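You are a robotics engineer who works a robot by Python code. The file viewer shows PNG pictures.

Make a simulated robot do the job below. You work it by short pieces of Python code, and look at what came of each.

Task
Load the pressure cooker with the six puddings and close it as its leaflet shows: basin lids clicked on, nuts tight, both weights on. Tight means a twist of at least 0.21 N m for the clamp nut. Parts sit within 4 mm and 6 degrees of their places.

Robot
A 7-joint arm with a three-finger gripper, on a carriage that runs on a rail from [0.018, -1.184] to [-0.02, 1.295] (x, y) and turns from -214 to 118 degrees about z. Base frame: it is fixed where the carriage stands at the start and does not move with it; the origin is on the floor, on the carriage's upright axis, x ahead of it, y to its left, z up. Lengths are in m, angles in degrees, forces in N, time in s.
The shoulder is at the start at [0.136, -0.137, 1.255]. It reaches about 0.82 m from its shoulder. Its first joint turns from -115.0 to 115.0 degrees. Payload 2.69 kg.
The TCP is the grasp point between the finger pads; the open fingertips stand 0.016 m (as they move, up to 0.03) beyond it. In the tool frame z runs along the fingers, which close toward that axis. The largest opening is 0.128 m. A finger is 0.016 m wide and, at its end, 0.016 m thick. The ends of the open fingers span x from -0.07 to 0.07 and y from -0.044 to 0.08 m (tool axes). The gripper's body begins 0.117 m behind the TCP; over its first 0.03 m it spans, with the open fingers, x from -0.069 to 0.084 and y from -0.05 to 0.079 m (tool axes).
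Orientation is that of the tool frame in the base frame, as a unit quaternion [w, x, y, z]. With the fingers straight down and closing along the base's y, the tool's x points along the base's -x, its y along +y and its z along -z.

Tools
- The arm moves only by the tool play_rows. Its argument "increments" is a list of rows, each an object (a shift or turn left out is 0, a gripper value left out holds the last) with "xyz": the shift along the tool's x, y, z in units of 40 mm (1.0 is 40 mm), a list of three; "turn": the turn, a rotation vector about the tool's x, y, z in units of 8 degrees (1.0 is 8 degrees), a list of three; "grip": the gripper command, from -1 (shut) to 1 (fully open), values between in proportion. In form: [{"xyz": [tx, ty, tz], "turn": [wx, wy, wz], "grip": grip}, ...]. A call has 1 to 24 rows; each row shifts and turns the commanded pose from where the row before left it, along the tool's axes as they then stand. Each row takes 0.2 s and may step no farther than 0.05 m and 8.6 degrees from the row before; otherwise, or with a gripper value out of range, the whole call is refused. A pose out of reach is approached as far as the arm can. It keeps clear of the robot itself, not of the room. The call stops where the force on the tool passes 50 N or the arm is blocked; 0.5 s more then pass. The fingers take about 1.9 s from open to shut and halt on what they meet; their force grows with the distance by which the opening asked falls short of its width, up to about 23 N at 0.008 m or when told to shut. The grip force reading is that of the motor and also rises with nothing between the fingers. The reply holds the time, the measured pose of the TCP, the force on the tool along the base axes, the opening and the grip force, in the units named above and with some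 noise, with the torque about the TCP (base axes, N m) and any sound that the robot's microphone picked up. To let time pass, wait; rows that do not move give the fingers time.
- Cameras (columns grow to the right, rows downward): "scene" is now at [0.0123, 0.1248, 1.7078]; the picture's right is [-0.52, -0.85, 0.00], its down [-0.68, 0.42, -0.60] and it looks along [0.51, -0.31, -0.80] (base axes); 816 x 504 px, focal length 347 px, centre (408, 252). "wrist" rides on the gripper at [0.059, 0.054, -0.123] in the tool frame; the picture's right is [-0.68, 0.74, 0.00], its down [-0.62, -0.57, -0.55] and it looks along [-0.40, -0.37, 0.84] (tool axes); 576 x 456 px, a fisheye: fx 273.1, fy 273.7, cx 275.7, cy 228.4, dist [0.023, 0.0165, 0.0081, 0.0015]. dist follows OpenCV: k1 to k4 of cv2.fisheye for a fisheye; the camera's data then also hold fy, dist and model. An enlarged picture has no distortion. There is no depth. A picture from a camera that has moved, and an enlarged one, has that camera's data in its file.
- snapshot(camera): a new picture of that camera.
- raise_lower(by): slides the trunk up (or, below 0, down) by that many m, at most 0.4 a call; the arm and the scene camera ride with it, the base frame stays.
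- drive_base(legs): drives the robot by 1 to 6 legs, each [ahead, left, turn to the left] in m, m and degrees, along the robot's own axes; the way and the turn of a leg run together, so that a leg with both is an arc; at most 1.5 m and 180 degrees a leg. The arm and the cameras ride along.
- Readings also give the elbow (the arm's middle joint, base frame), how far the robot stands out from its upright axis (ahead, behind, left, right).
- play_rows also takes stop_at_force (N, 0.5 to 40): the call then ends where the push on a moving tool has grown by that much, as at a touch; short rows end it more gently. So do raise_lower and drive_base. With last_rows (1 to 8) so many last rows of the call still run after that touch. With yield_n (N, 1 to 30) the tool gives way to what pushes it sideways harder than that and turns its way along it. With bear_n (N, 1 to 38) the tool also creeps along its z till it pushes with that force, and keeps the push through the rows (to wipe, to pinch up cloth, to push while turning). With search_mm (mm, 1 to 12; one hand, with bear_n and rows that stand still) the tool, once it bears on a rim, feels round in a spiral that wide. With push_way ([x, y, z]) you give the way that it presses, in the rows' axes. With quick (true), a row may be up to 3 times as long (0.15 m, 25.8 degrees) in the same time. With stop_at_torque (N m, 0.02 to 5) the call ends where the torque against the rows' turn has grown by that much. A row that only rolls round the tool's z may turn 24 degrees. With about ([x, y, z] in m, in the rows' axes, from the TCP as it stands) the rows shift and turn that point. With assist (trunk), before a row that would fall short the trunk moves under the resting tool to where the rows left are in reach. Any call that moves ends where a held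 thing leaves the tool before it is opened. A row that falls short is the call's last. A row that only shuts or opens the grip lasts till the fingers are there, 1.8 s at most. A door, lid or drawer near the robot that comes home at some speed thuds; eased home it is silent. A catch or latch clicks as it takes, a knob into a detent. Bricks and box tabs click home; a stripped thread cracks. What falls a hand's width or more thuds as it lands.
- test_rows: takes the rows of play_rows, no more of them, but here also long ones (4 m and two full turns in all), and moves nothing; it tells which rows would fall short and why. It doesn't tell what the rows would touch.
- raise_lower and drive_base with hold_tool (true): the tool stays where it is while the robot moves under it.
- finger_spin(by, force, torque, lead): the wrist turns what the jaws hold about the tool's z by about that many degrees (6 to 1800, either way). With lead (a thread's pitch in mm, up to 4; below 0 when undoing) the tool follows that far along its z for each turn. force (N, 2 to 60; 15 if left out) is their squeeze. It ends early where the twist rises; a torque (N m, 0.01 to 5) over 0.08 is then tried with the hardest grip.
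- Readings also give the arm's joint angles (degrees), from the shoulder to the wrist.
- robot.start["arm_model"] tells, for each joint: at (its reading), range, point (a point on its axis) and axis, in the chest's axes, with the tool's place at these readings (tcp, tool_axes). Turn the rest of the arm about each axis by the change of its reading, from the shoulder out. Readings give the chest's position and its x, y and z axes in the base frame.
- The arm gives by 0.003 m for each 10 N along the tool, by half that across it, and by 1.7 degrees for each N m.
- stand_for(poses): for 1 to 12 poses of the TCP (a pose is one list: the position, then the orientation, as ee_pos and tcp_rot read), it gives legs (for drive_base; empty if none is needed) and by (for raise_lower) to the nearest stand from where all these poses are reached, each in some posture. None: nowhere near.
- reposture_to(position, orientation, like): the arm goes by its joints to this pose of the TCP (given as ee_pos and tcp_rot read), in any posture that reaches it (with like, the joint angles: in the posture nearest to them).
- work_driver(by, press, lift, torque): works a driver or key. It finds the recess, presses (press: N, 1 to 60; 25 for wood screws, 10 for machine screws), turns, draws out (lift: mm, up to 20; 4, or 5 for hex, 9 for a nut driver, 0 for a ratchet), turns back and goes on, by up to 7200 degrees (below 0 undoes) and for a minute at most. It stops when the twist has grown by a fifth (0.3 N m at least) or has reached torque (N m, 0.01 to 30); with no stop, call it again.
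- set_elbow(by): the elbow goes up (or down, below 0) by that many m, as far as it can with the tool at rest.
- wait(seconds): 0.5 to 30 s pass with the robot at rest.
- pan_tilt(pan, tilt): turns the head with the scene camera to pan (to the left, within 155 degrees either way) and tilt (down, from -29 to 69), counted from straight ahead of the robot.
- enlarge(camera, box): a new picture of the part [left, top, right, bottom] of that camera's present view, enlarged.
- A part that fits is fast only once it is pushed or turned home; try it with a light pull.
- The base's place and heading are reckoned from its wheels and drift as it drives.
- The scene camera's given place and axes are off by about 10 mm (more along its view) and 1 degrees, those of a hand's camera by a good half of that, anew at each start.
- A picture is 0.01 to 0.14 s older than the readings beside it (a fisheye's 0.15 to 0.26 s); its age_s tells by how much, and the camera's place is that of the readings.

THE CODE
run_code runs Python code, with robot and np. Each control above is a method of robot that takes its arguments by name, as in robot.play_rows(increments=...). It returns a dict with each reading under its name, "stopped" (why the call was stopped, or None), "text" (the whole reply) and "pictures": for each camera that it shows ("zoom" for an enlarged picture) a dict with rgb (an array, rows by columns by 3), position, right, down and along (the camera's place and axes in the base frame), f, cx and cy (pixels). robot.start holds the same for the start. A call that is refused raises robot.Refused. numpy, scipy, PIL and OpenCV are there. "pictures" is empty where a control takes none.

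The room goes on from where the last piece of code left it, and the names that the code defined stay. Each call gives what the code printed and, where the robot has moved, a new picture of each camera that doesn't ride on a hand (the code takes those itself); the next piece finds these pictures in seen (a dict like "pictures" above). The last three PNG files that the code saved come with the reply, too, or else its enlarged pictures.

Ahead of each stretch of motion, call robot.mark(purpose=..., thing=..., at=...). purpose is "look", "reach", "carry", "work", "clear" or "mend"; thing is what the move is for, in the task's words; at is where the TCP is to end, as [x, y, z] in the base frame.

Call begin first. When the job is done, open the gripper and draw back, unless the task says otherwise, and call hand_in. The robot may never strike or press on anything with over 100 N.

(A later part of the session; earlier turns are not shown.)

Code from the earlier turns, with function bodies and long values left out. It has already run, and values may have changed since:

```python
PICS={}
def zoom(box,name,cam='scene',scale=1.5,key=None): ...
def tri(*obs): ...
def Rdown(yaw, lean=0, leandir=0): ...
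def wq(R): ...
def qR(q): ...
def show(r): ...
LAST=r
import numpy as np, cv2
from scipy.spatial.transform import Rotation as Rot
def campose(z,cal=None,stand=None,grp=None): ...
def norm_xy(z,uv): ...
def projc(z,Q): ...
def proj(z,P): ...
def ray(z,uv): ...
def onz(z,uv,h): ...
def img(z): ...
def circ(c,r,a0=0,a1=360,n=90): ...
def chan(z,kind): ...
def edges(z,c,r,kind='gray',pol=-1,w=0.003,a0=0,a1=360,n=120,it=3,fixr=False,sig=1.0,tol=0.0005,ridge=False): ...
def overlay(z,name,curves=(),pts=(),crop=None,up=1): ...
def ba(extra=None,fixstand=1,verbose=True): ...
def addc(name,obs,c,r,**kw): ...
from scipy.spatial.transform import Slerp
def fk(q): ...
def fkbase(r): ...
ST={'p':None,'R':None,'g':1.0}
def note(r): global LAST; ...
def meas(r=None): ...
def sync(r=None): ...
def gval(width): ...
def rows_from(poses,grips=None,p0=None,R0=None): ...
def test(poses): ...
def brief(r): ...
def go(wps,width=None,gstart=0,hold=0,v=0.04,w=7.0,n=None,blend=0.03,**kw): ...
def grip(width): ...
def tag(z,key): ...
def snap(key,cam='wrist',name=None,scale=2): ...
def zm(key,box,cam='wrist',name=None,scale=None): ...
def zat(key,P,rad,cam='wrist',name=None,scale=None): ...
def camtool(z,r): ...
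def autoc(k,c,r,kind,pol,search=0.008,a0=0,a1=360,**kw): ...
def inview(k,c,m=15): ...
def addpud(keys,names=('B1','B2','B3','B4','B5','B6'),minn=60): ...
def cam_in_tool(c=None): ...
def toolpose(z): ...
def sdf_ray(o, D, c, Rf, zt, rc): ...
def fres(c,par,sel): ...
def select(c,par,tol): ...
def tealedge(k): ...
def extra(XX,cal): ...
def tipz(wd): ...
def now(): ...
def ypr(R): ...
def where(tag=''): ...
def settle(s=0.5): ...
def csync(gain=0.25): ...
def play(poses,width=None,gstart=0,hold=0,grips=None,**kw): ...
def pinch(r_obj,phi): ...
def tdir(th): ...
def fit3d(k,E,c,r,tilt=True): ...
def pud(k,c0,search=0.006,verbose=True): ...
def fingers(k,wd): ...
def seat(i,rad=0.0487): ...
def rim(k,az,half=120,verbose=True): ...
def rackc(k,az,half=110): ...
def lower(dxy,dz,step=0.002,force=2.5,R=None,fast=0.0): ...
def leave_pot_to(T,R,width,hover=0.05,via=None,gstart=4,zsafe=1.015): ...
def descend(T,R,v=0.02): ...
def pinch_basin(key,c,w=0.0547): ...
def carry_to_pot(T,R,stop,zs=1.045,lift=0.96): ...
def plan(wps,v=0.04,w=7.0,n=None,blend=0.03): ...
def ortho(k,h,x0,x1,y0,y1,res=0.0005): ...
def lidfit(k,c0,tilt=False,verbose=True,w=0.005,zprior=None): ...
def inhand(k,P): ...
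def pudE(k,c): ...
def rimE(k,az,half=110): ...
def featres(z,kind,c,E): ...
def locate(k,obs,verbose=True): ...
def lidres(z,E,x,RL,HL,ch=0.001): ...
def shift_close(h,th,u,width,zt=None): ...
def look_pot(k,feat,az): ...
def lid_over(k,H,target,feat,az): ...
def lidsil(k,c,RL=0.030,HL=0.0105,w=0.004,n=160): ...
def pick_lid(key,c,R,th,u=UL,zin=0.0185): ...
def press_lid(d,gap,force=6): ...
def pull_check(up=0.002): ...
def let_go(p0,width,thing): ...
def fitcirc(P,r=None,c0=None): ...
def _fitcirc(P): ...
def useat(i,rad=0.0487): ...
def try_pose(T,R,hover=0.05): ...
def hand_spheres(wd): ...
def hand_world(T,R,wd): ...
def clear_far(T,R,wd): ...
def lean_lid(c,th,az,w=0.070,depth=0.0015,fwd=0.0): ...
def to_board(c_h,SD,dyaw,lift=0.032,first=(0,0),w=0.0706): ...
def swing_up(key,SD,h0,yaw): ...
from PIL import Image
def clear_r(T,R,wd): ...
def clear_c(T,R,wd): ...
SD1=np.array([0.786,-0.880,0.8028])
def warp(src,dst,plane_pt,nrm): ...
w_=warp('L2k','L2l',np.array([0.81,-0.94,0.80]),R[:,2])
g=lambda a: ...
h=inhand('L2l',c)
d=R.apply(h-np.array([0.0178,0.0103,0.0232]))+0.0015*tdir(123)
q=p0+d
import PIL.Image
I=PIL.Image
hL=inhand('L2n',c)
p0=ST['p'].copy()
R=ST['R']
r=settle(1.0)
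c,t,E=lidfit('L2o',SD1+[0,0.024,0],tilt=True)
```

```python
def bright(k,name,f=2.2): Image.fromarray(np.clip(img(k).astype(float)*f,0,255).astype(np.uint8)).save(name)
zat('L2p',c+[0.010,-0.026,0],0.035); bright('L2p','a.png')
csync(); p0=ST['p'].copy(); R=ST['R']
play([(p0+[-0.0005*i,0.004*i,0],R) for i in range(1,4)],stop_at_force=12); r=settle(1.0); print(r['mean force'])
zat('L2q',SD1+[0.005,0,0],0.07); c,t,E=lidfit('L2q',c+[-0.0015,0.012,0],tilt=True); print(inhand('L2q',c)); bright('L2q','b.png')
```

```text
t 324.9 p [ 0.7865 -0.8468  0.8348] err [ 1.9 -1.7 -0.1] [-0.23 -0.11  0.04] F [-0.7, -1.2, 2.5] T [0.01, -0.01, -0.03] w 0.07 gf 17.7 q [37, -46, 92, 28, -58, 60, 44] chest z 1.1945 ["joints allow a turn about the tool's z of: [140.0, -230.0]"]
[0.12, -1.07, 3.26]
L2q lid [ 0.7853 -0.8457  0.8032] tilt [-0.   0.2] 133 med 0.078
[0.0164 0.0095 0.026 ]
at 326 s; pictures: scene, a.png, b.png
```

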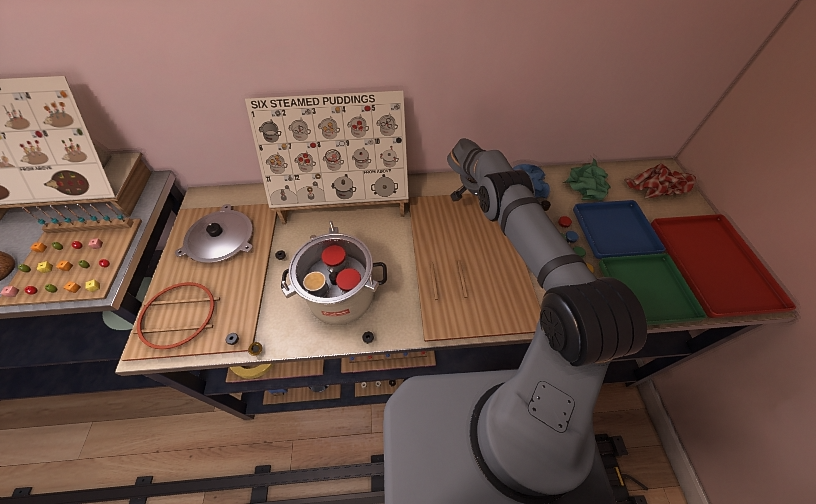

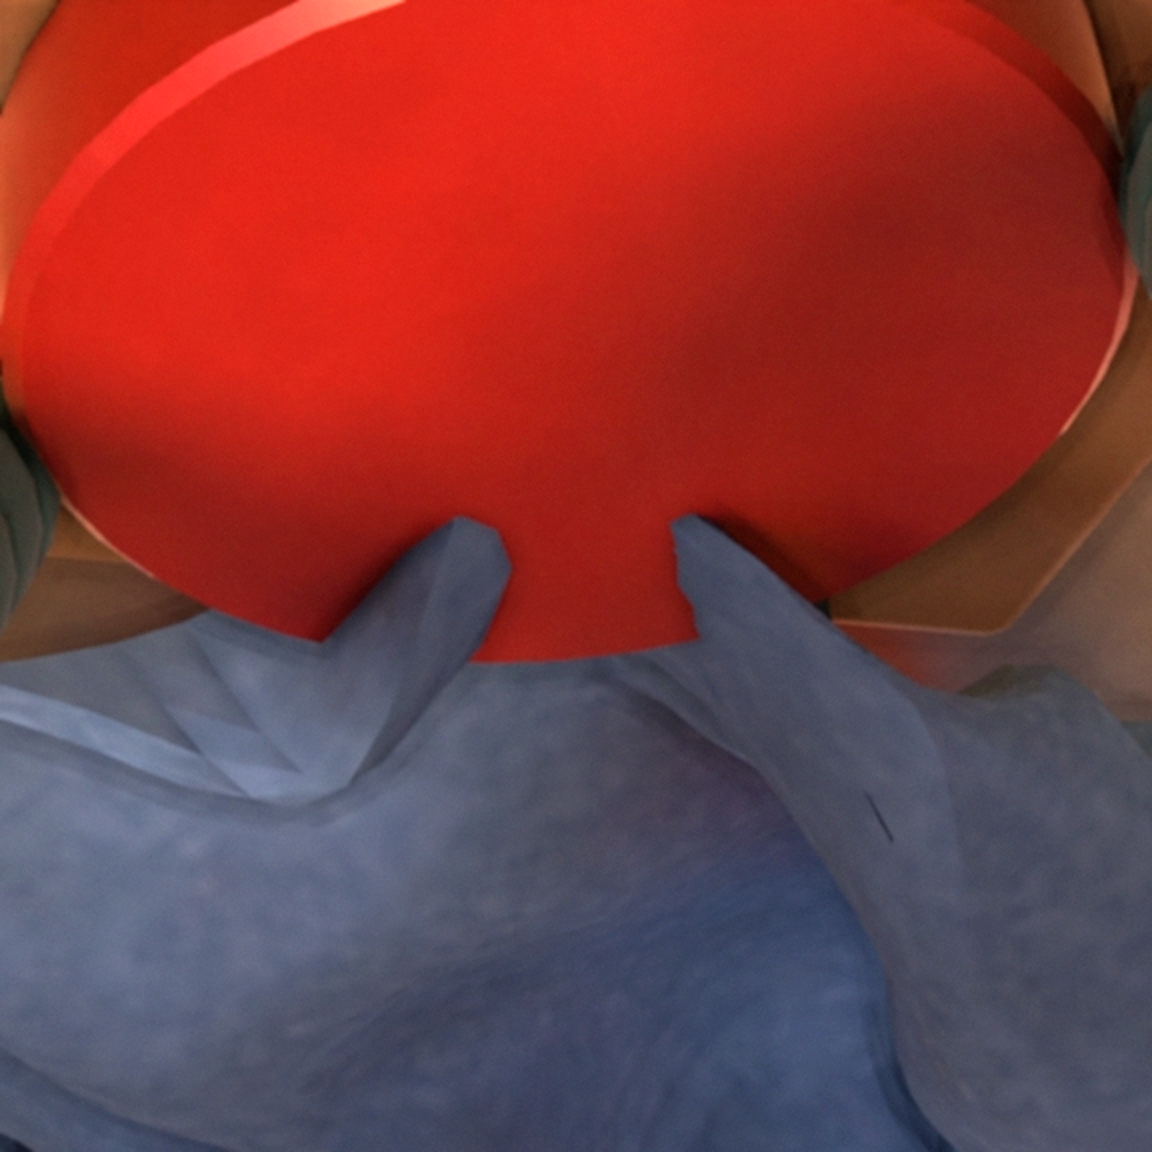

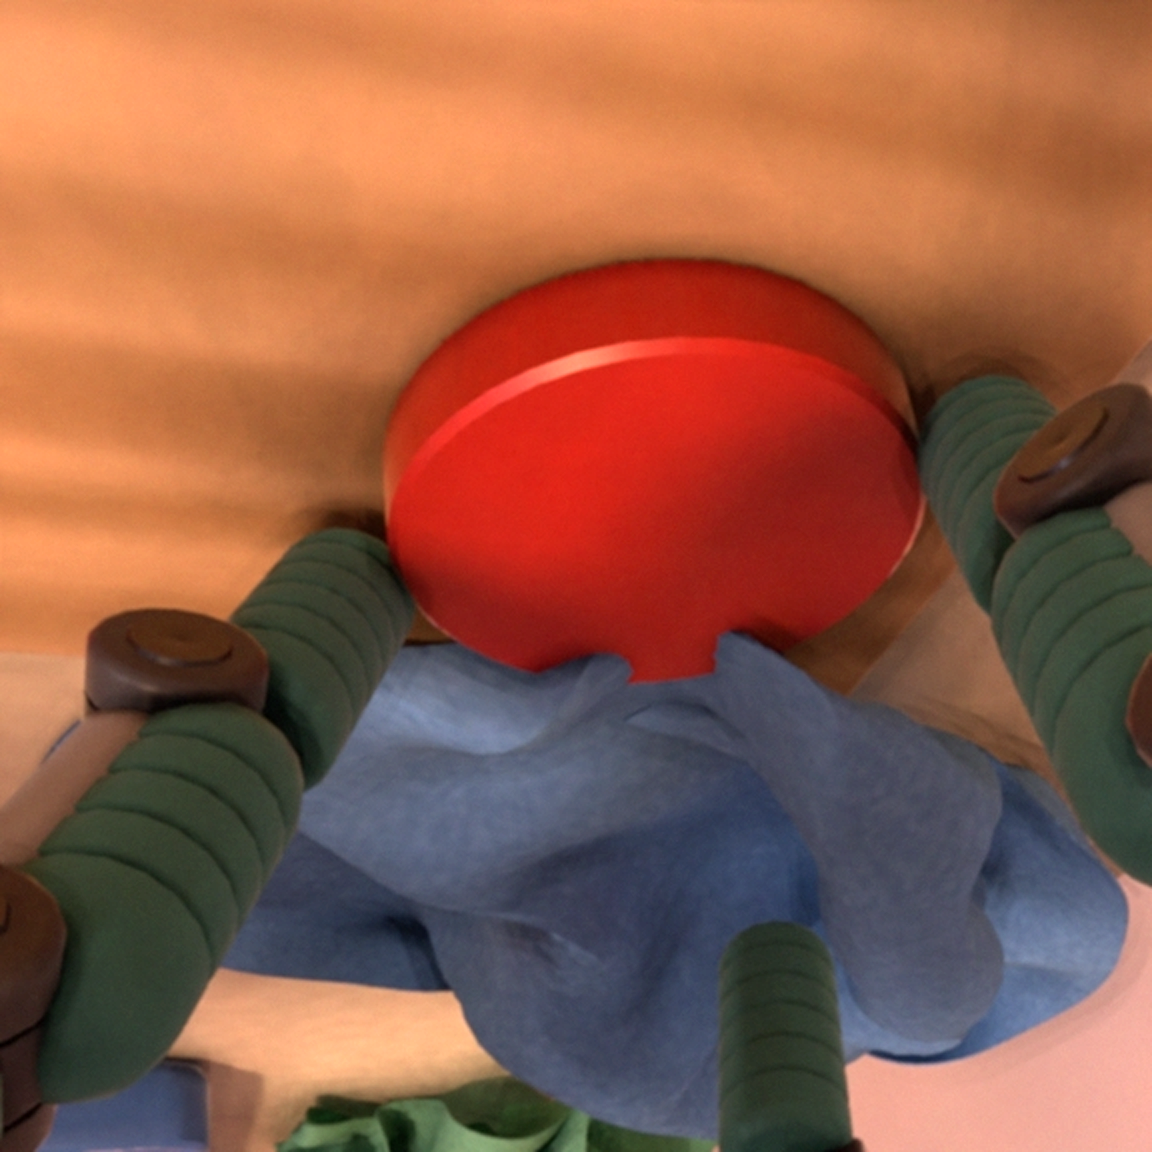

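```python
csync(); p0=ST['p'].copy(); R=ST['R']; u=tdir(-68); cL=c.copy()
robot.mark(purpose='mend',thing='last basin lid: unhook the cloth',at=(p0-0.008*u+[0,0,0.009]).tolist())
play([(p0+u*s+[0,0,0.0007],R) for s in (0.004,0.008,0.011)],hold=1); settle()
zat('L2r',cL+0.03*u,0.06); bright('L2r','a.png')
q=p0+u*0.011
play([(q+[0,0,z],R) for z in (0.003,0.006,0.009)],hold=2); settle()
zat('L2t',cL+0.03*u,0.06); bright('L2t','b.png')
```

```text
t 326.8 p [ 0.7894 -0.858   0.8339] err [ 0.1 -1.4 -2.2] [ 0.09  0.05 -0.06] F [0.4, 0.2, 1.1] T [0.02, 0.05, 0.01] w 0.07 gf 18.1 q [36, -43, 92, 28, -57, 59, 42] chest z 1.1944 ["joints allow a turn about the tool's z of: [140.0, -230.0]"]
t 328.4 p [ 0.791  -0.8577  0.8441] err [ 1.7 -1.1 -0.3] [ 0.07 -0.06 -0.03] F [-0.3, 0.1, 0.1] T [-0.01, 0.01, 0.0] w 0.07 gf 17.9 q [36, -44, 91, 28, -57, 60, 42] chest z 1.1945 ['mean force: [-0.26, 0.08, 0.15]', "joints allow a turn about the tool's z of: [140.0, -230.0]"]
at 329 s; pictures: scene, a.png, b.png
```

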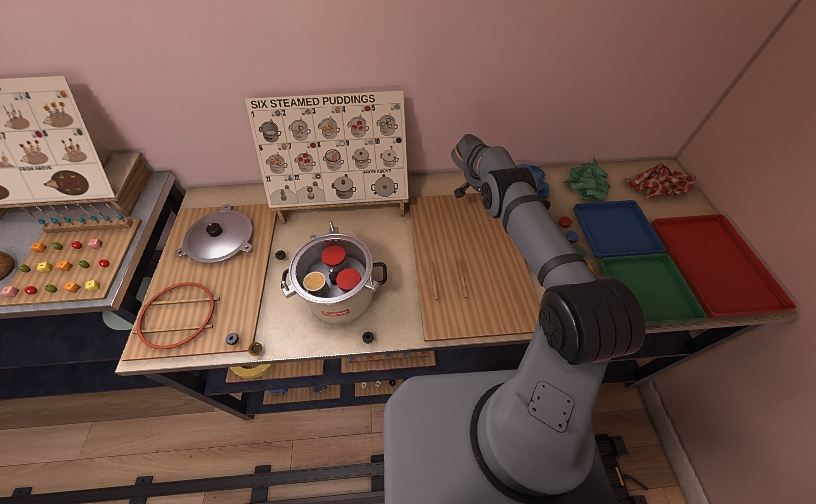

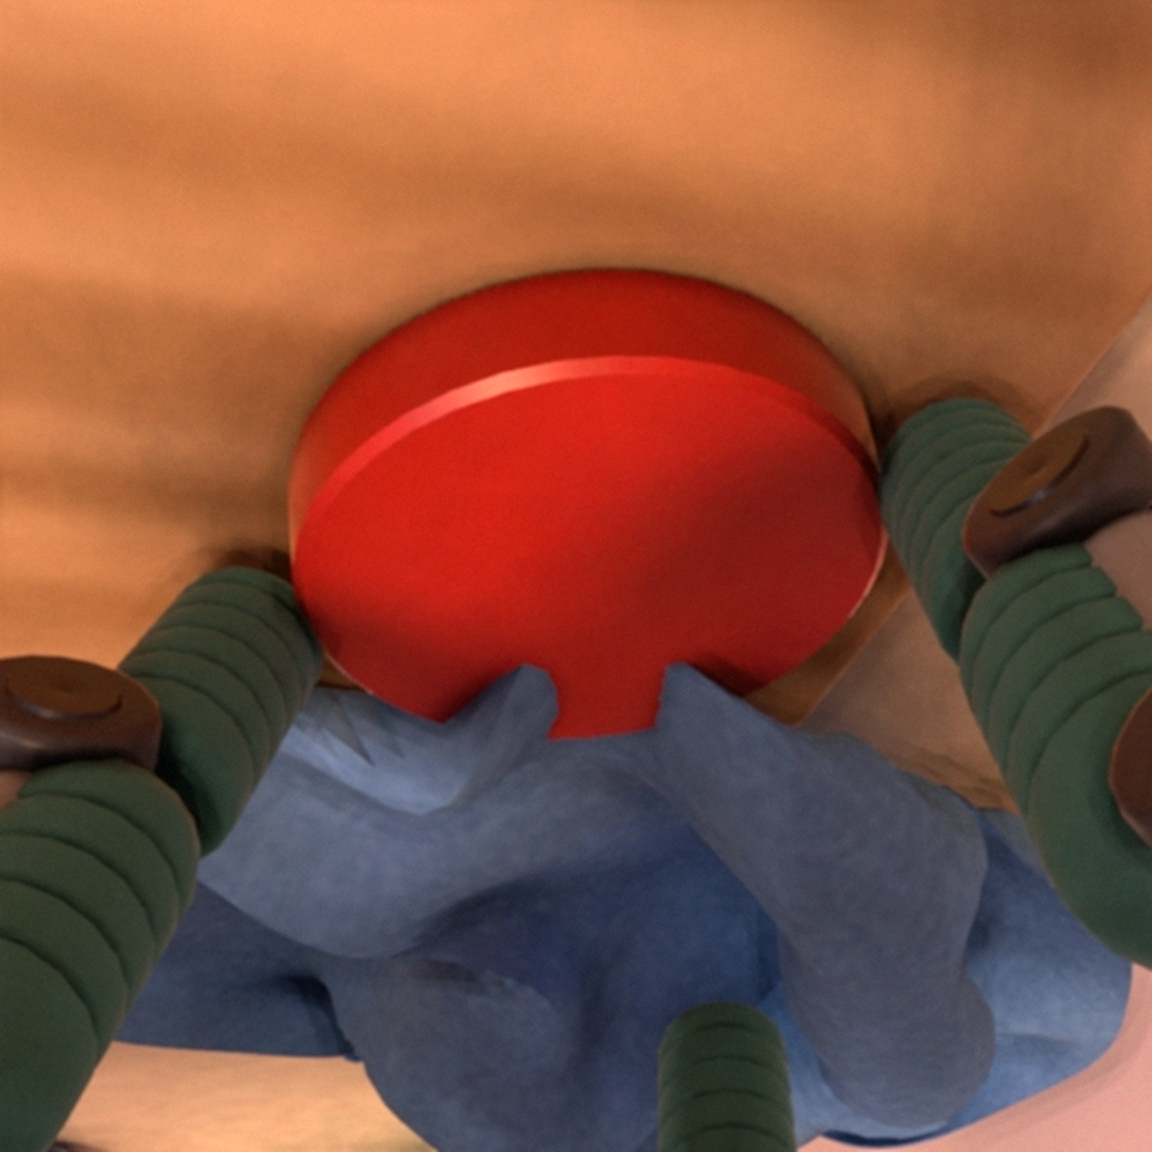

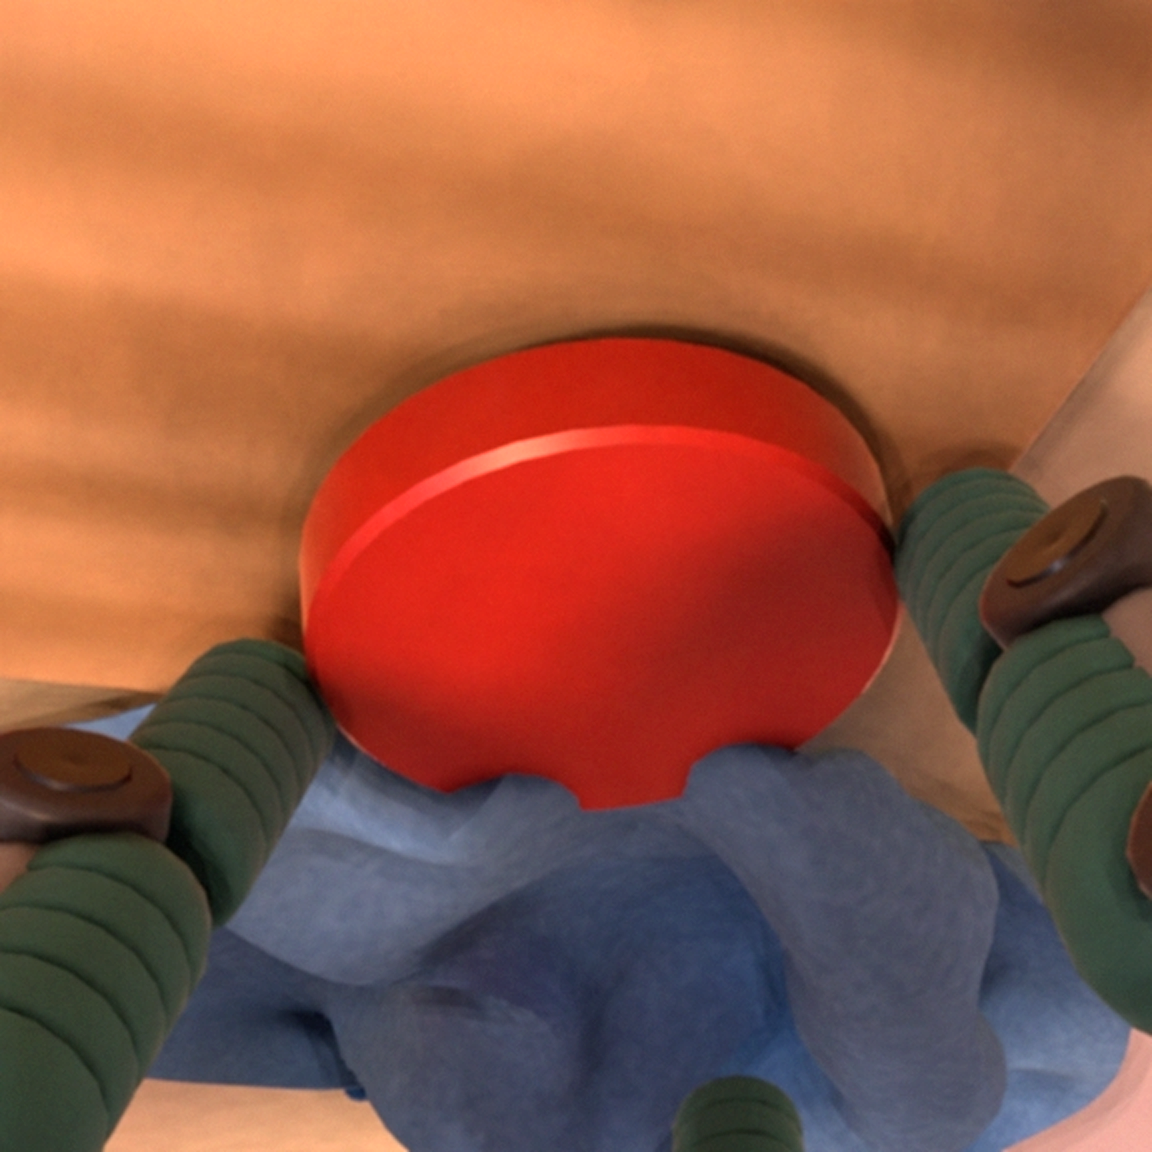

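```python
csync(); p0=ST['p'].copy(); R=ST['R']; hL=np.array([0.0164,0.0095,0.026]); c0=p0+R.apply(hL); print(c0)
ax=np.array([np.sin(np.radians(-62)),-np.cos(np.radians(-62)),0])
Rt=Rot.from_rotvec(ax*np.radians(30))*R
c1=c0+0.035*tdir(-62)+[0,0,0.030]
sl=Slerp([0,1],Rot.concatenate([R,Rt])); poses=[]
for i in range(1,8):
    s=i/7; Ri=sl([s])[0]; ci=c0+(c1-c0)*np.array([s,s,min(1,s*1.5)]); poses.append((ci-Ri.apply(hL),Ri))
print([round(float((hand_world(q,R_,0.07)[0][:,2]-hand_world(q,R_,0.07)[1]).min()),3) for q,R_ in poses],[clear_r(q,R_,0.07).tolist() for q,R_ in poses[-1:]])
t=test(poses); print(t); assert t.startswith('every')
robot.mark(purpose='mend',thing='last basin lid: unhook the cloth',at=poses[-1][0].tolist())
play(poses); settle(1.5)
zat('L2u',c1+[0.005,-0.01,-0.01],0.075); bright('L2u','b.png'); snap('L2w','wrist','a.png')
```

```text
[ 0.7897 -0.8552  0.811 ]
[0.809, 0.815, 0.821, 0.827, 0.831, 0.83, 0.82] [[101.5, 27.9, 84.4]]
every row is in reach
t 330.9 p [ 0.7993 -0.8756  0.8689] err [ 0.9 -3.  -0.2] [0.21 0.27 0.04] F [0.0, 0.0, -0.4] T [0.03, 0.01, 0.0] w 0.07 gf 17.9 q [36, -51, 105, 18, -97, 74, 63] chest z 1.1945 ["joints allow a turn about the tool's z of: [110.0, -270.0]"]
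at 332 s; pictures: scene, b.png, a.png
```

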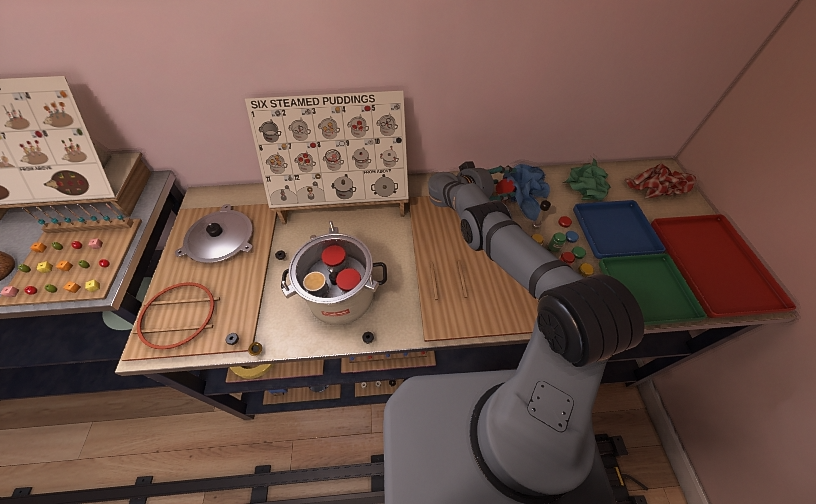

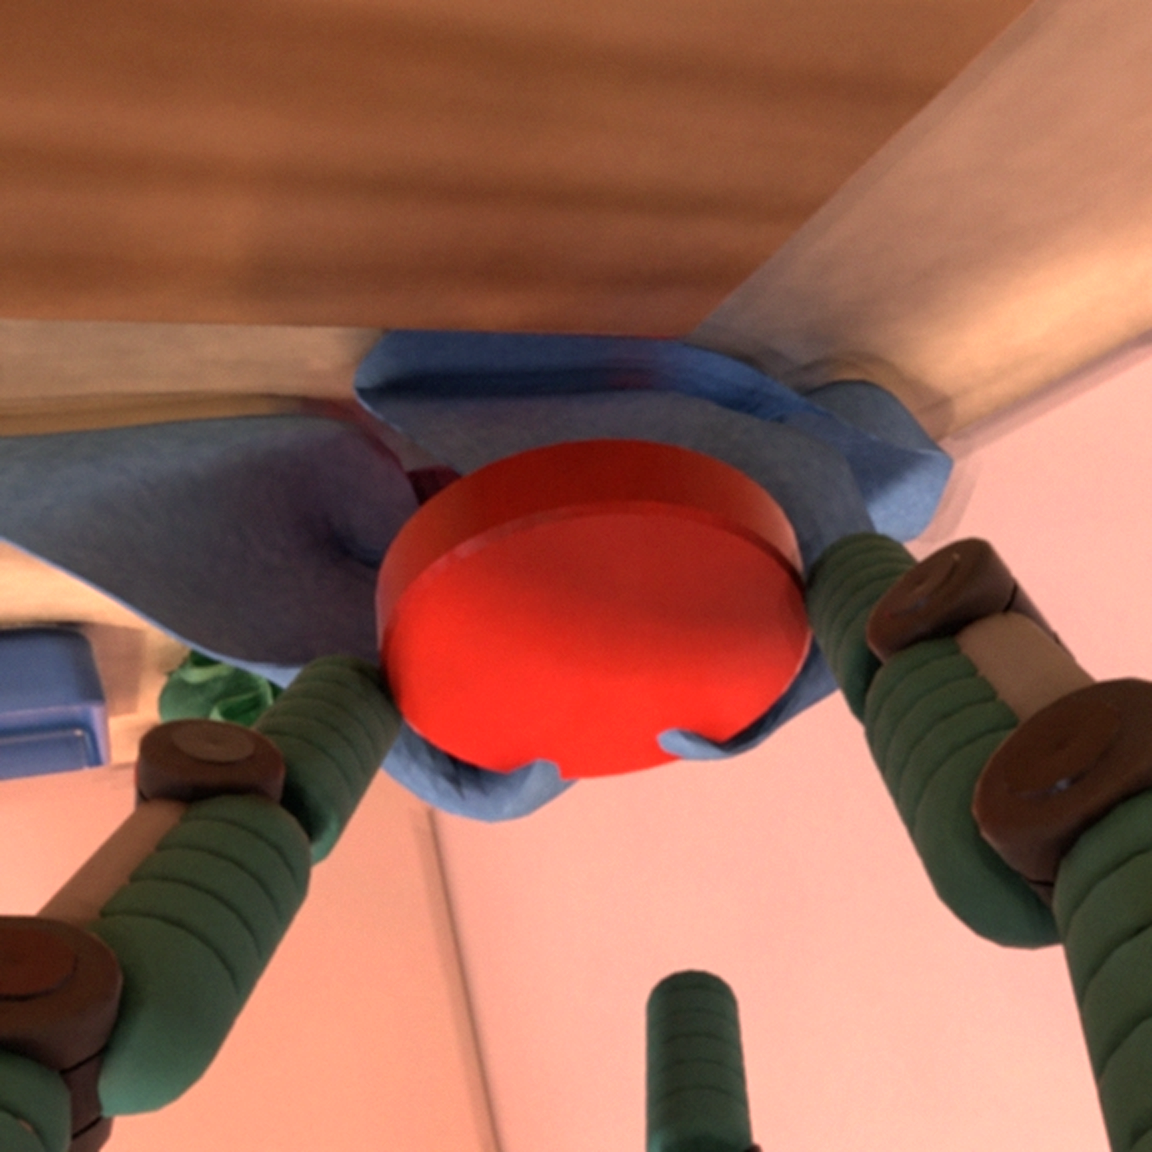

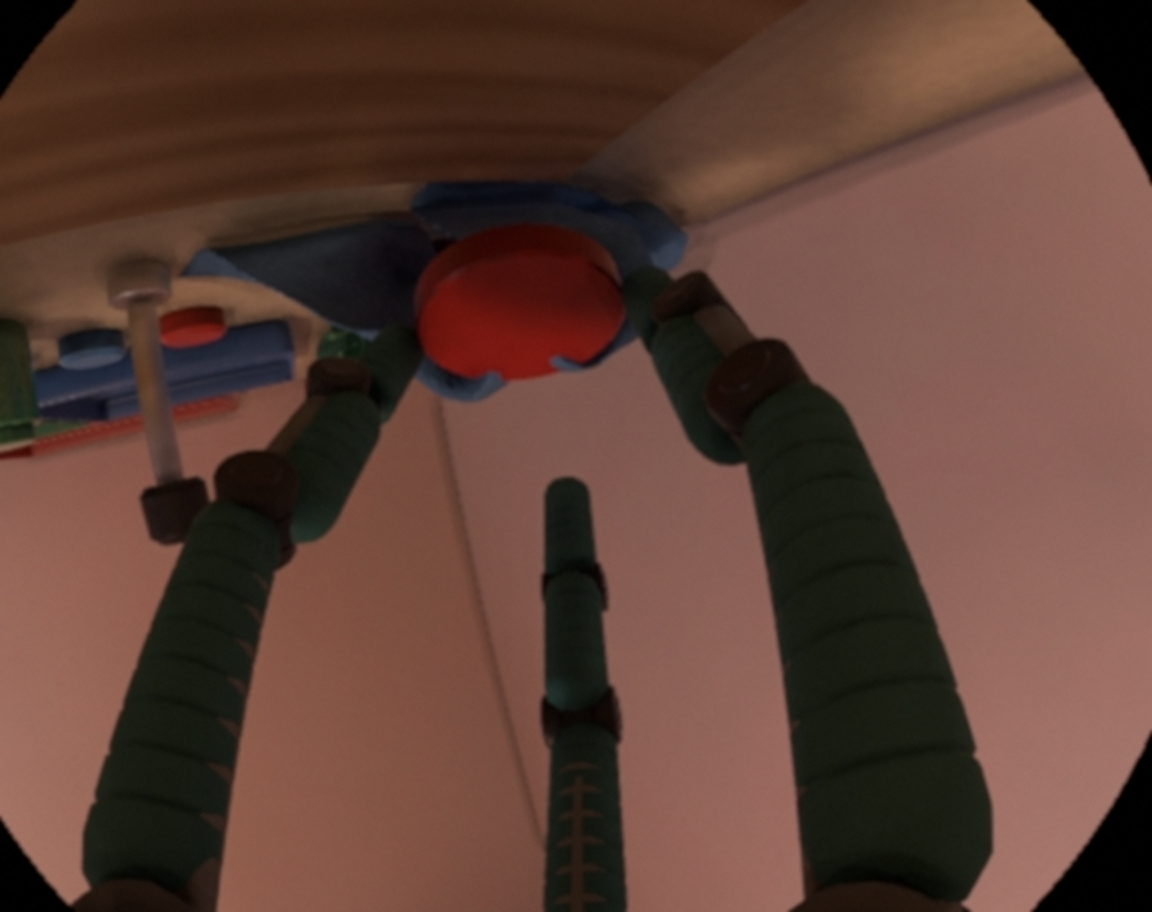

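```python
zat('L2x',np.array([0.83,-0.95,0.82]),0.13,cam='scene',name='a.png')
zat('L2y',c1+[0.01,-0.02,0.01],0.045,cam='scene'); bright('L2y','b.png',1.8)
zat('L2z',c1+0.026*tdir(-65)+[0,0,0.015],0.035); bright('L2z','c.png',1.8)
```

```text
at 332 s; pictures: a.png, b.png, c.png
```

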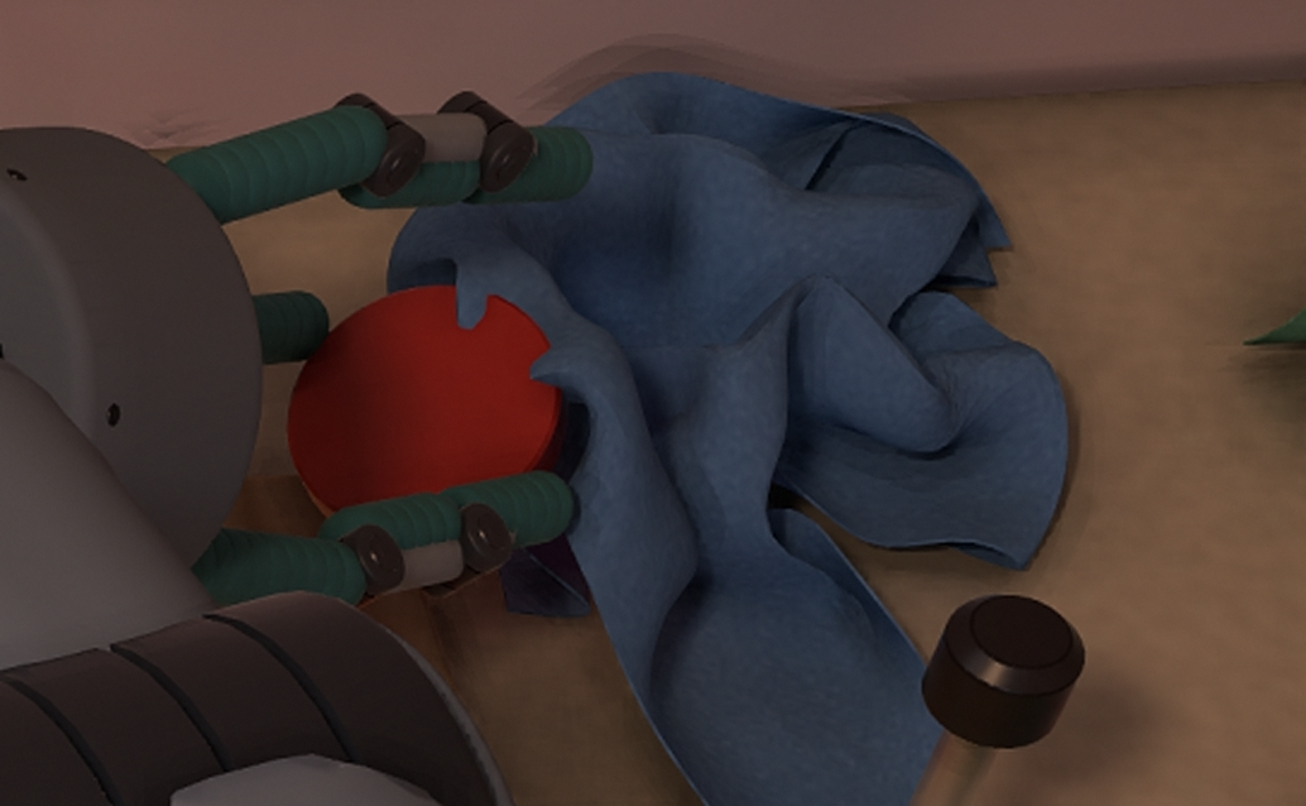

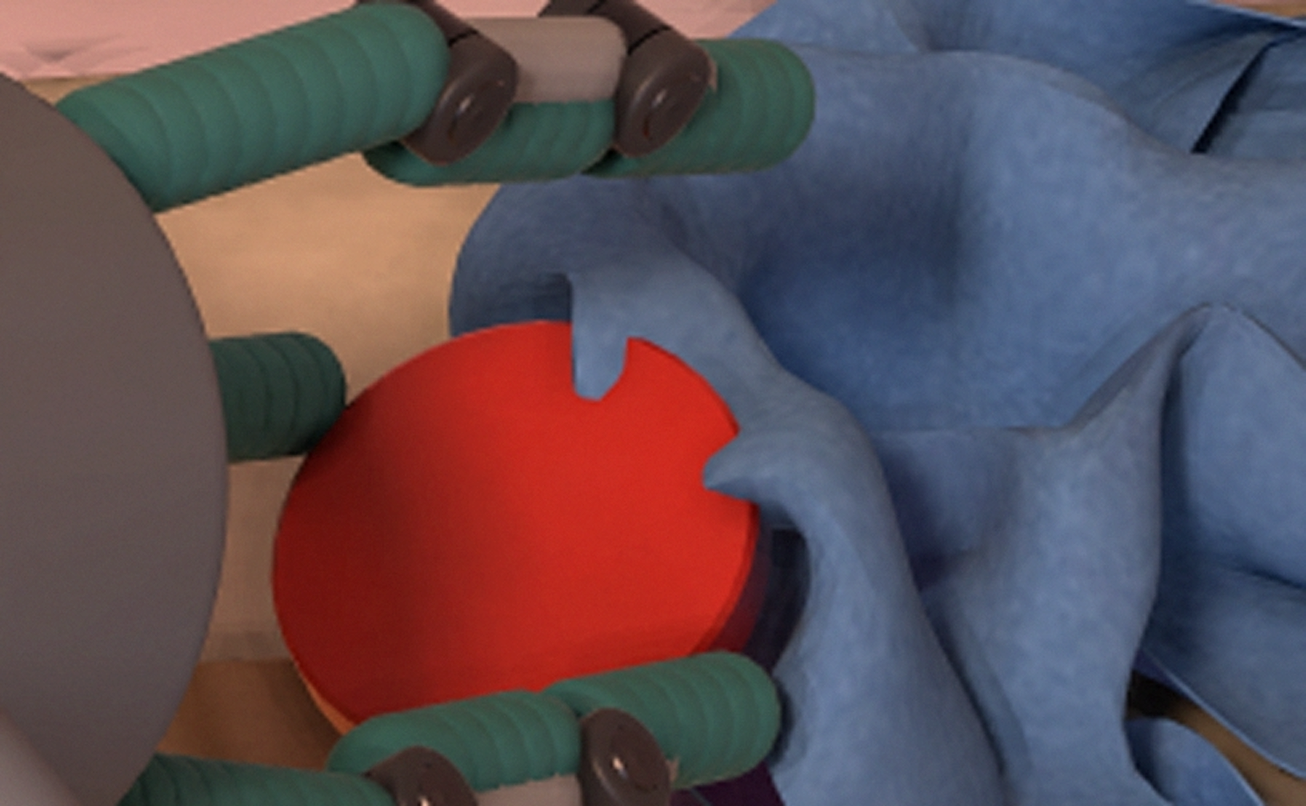

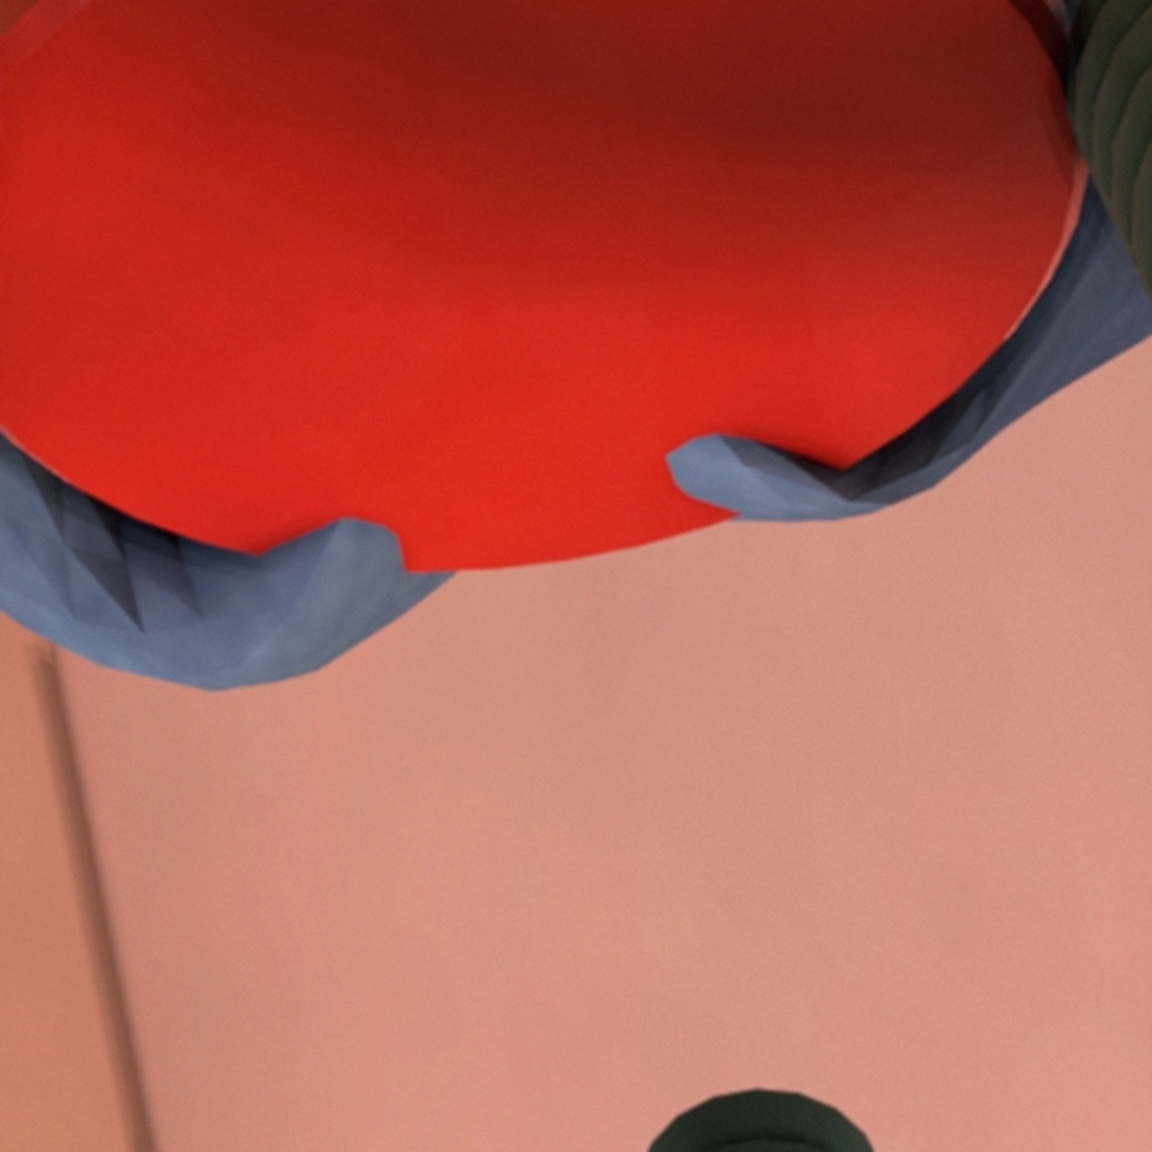

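```python
r=settle(12); print(r['mean force'])
zat('L2y2',c1+[0.01,-0.02,0.01],0.045,cam='scene'); bright('L2y2','b.png',1.8)
zat('L2z2',c1+0.026*tdir(-65)+[0,0,0.015],0.035); bright('L2z2','c.png',1.8)
zat('L2x2',np.array([0.82,-0.97,0.80]),0.18,cam='scene',name='a.png')
```

```text
[0.0, -0.04, -0.13]
at 344 s; pictures: scene, b.png, c.png, a.png
```

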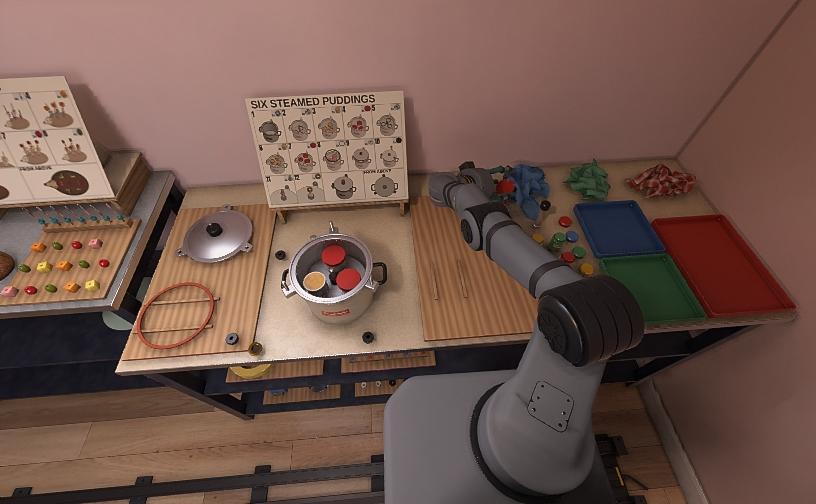

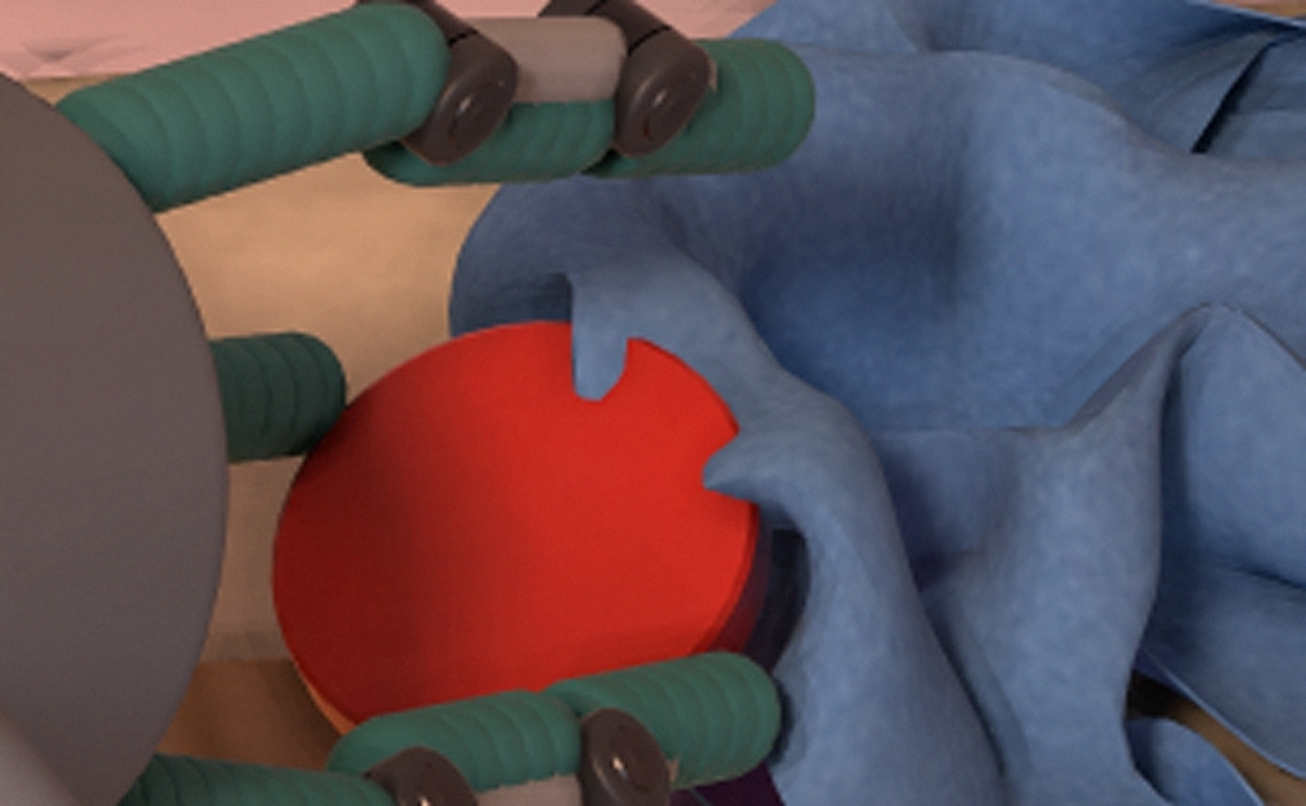

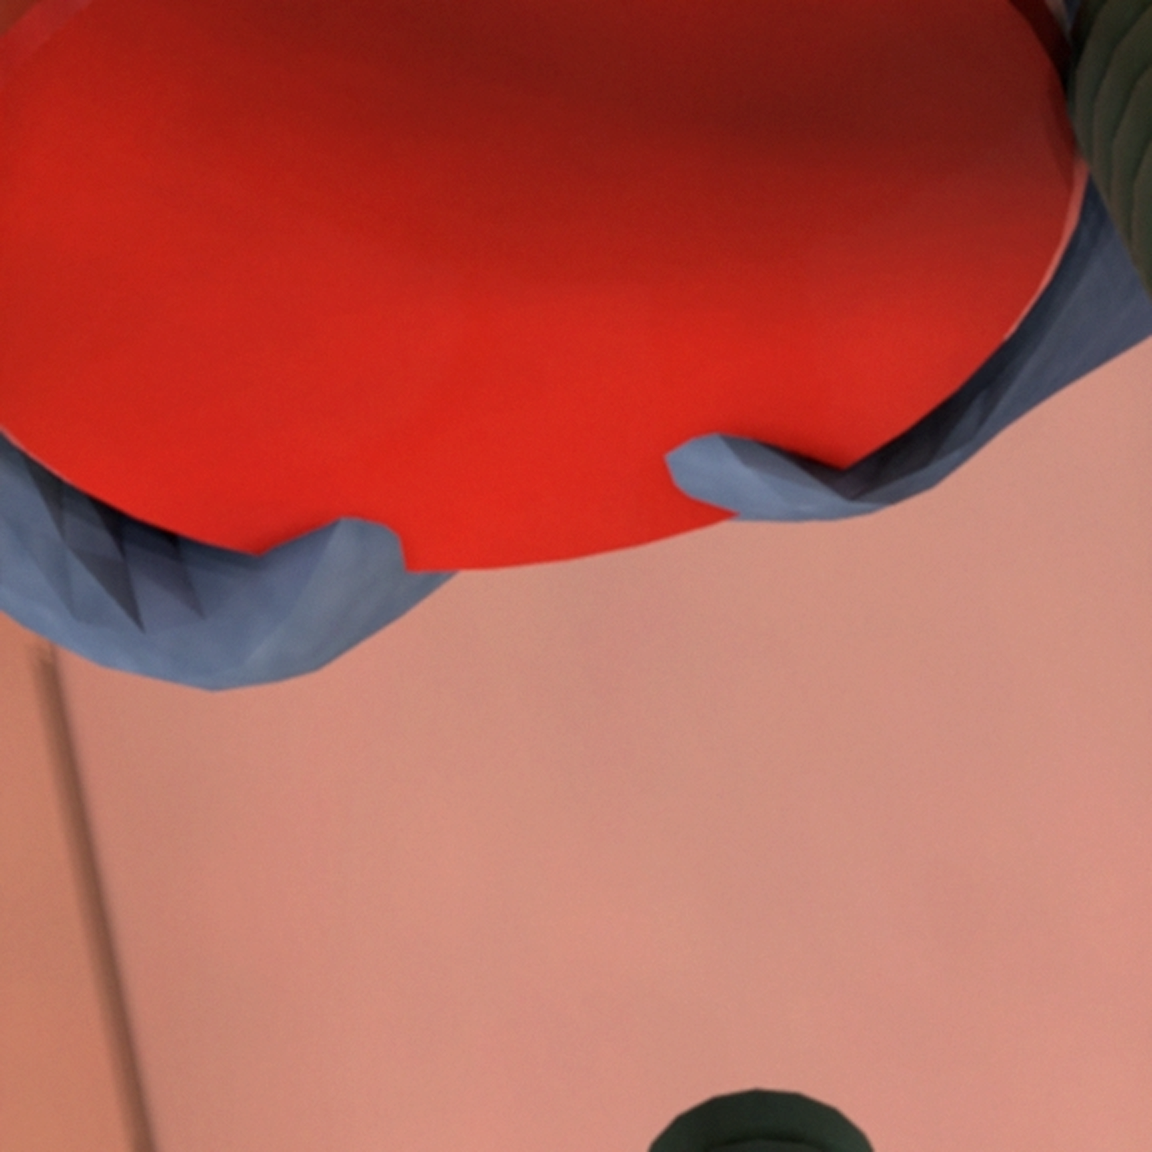

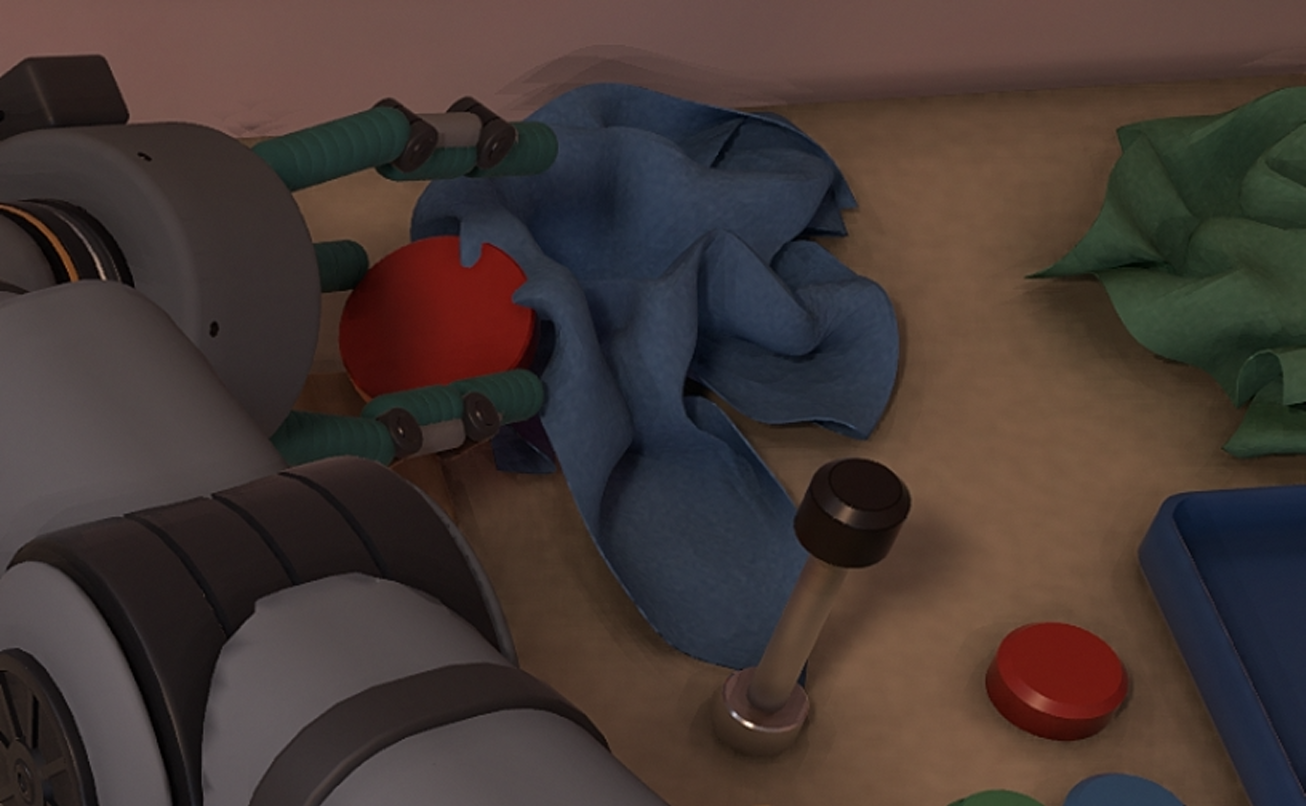

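```python
csync(); p0=ST['p'].copy(); Rt=ST['R']; c,t,E=lidfit('L2u',c1,tilt=True) if False else (None,None,None)
Rl=Rot.from_rotvec(-ax*np.radians(30))*Rt; c0=p0+Rt.apply(hL)
SD2=np.array([0.778,-0.823,0.8028])
sl=Slerp([0,1],Rot.concatenate([Rt,Rl])); poses=[]
for i in range(1,9):
    s=i/8; Ri=sl([min(1,s*8/7)])[0]; ci=c0+(SD2+[0,0,0.006]-c0)*np.array([s,s,s**1.5]); poses.append((ci-Ri.apply(hL),Ri))
print([round(float((hand_world(q,R_,0.07)[0][:,2]-hand_world(q,R_,0.07)[1]).min()),3) for q,R_ in poses])
t=test(poses); print(t); assert t.startswith('every')
robot.mark(purpose='mend',thing='last basin lid: lay it on the board to free the cloth',at=(SD2-Rl.apply(hL)).tolist())
play(poses); settle()
zat('M1',SD2+[0.005,-0.015,0],0.07); c,t,E=lidfit('M1',SD2+[0,0,0.006],tilt=True); print(inhand('M1',c)); bright('M1','a.png')
csync(); r=lower((0,0),c[2]-0.8028+0.001,step=0.002,force=2.0); r=settle(); brief(r)
zat('M2',SD2+[0.005,-0.015,0],0.07); c,t,E=lidfit('M2',SD2,tilt=True); print(inhand('M2',c)); bright('M2','b.png')
```

```text
[0.828, 0.826, 0.823, 0.82, 0.816, 0.811, 0.806, 0.8]
every row is in reach
t 346.5 p [ 0.7799 -0.826   0.8424] err [ 2.  -2.2  1.4] [ 0.02 -0.05  0.1 ] F [0.4, 0.7, -0.9] T [0.0, 0.02, 0.0] w 0.07 gf 17.3 q [39, -51, 91, 28, -58, 63, 44] chest z 1.1945 ["joints allow a turn about the tool's z of: [140.0, -240.0]"]
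M1 lid [ 0.7802 -0.8229  0.8099] tilt [0.1 0.1] 142 med 0.109
[0.0164 0.0095 0.026 ]
t 348.6 p [ 0.7788 -0.8259  0.8352] err [-1.2 -2.1  1.3] [-0.02 -0.05  0.05] F [-0.7, 0.7, 1.3] T [0.0, -0.04, 0.02] w 0.07 gf 18.0 q [39, -51, 92, 28, -58, 62, 45] chest z 1.1945 ["joints allow a turn about the tool's z of: [140.0, -240.0]", "stopped in row 5: the force on the tool changed by as much as was asked; the commanded pose now lies on the row's line, as far along as the tool got"]
STOPPED stopped in row 5: the force on the tool changed by as much as was asked; the commanded pose now lies on the row's line, as far along as the tool got
t 349.2 p [ 0.7788 -0.8259  0.8354] err [ 1.  -2.2  0.6] [-0.03 -0.08  0.02] F [-0.4, -0.8, 0.4] T [-0.03, 0.0, 0.0] w 0.07 gf 18.1 q [39, -51, 92, 28, -58, 62, 45] chest z 1.1945 ['mean force: [-0.07, 0.19, 0.84]']
M2 lid [ 0.778  -0.8228  0.8029] tilt [0.  0.3] 116 med 0.093
[0.0164 0.0096 0.0258]
at 349 s; pictures: scene, a.png, b.png
```

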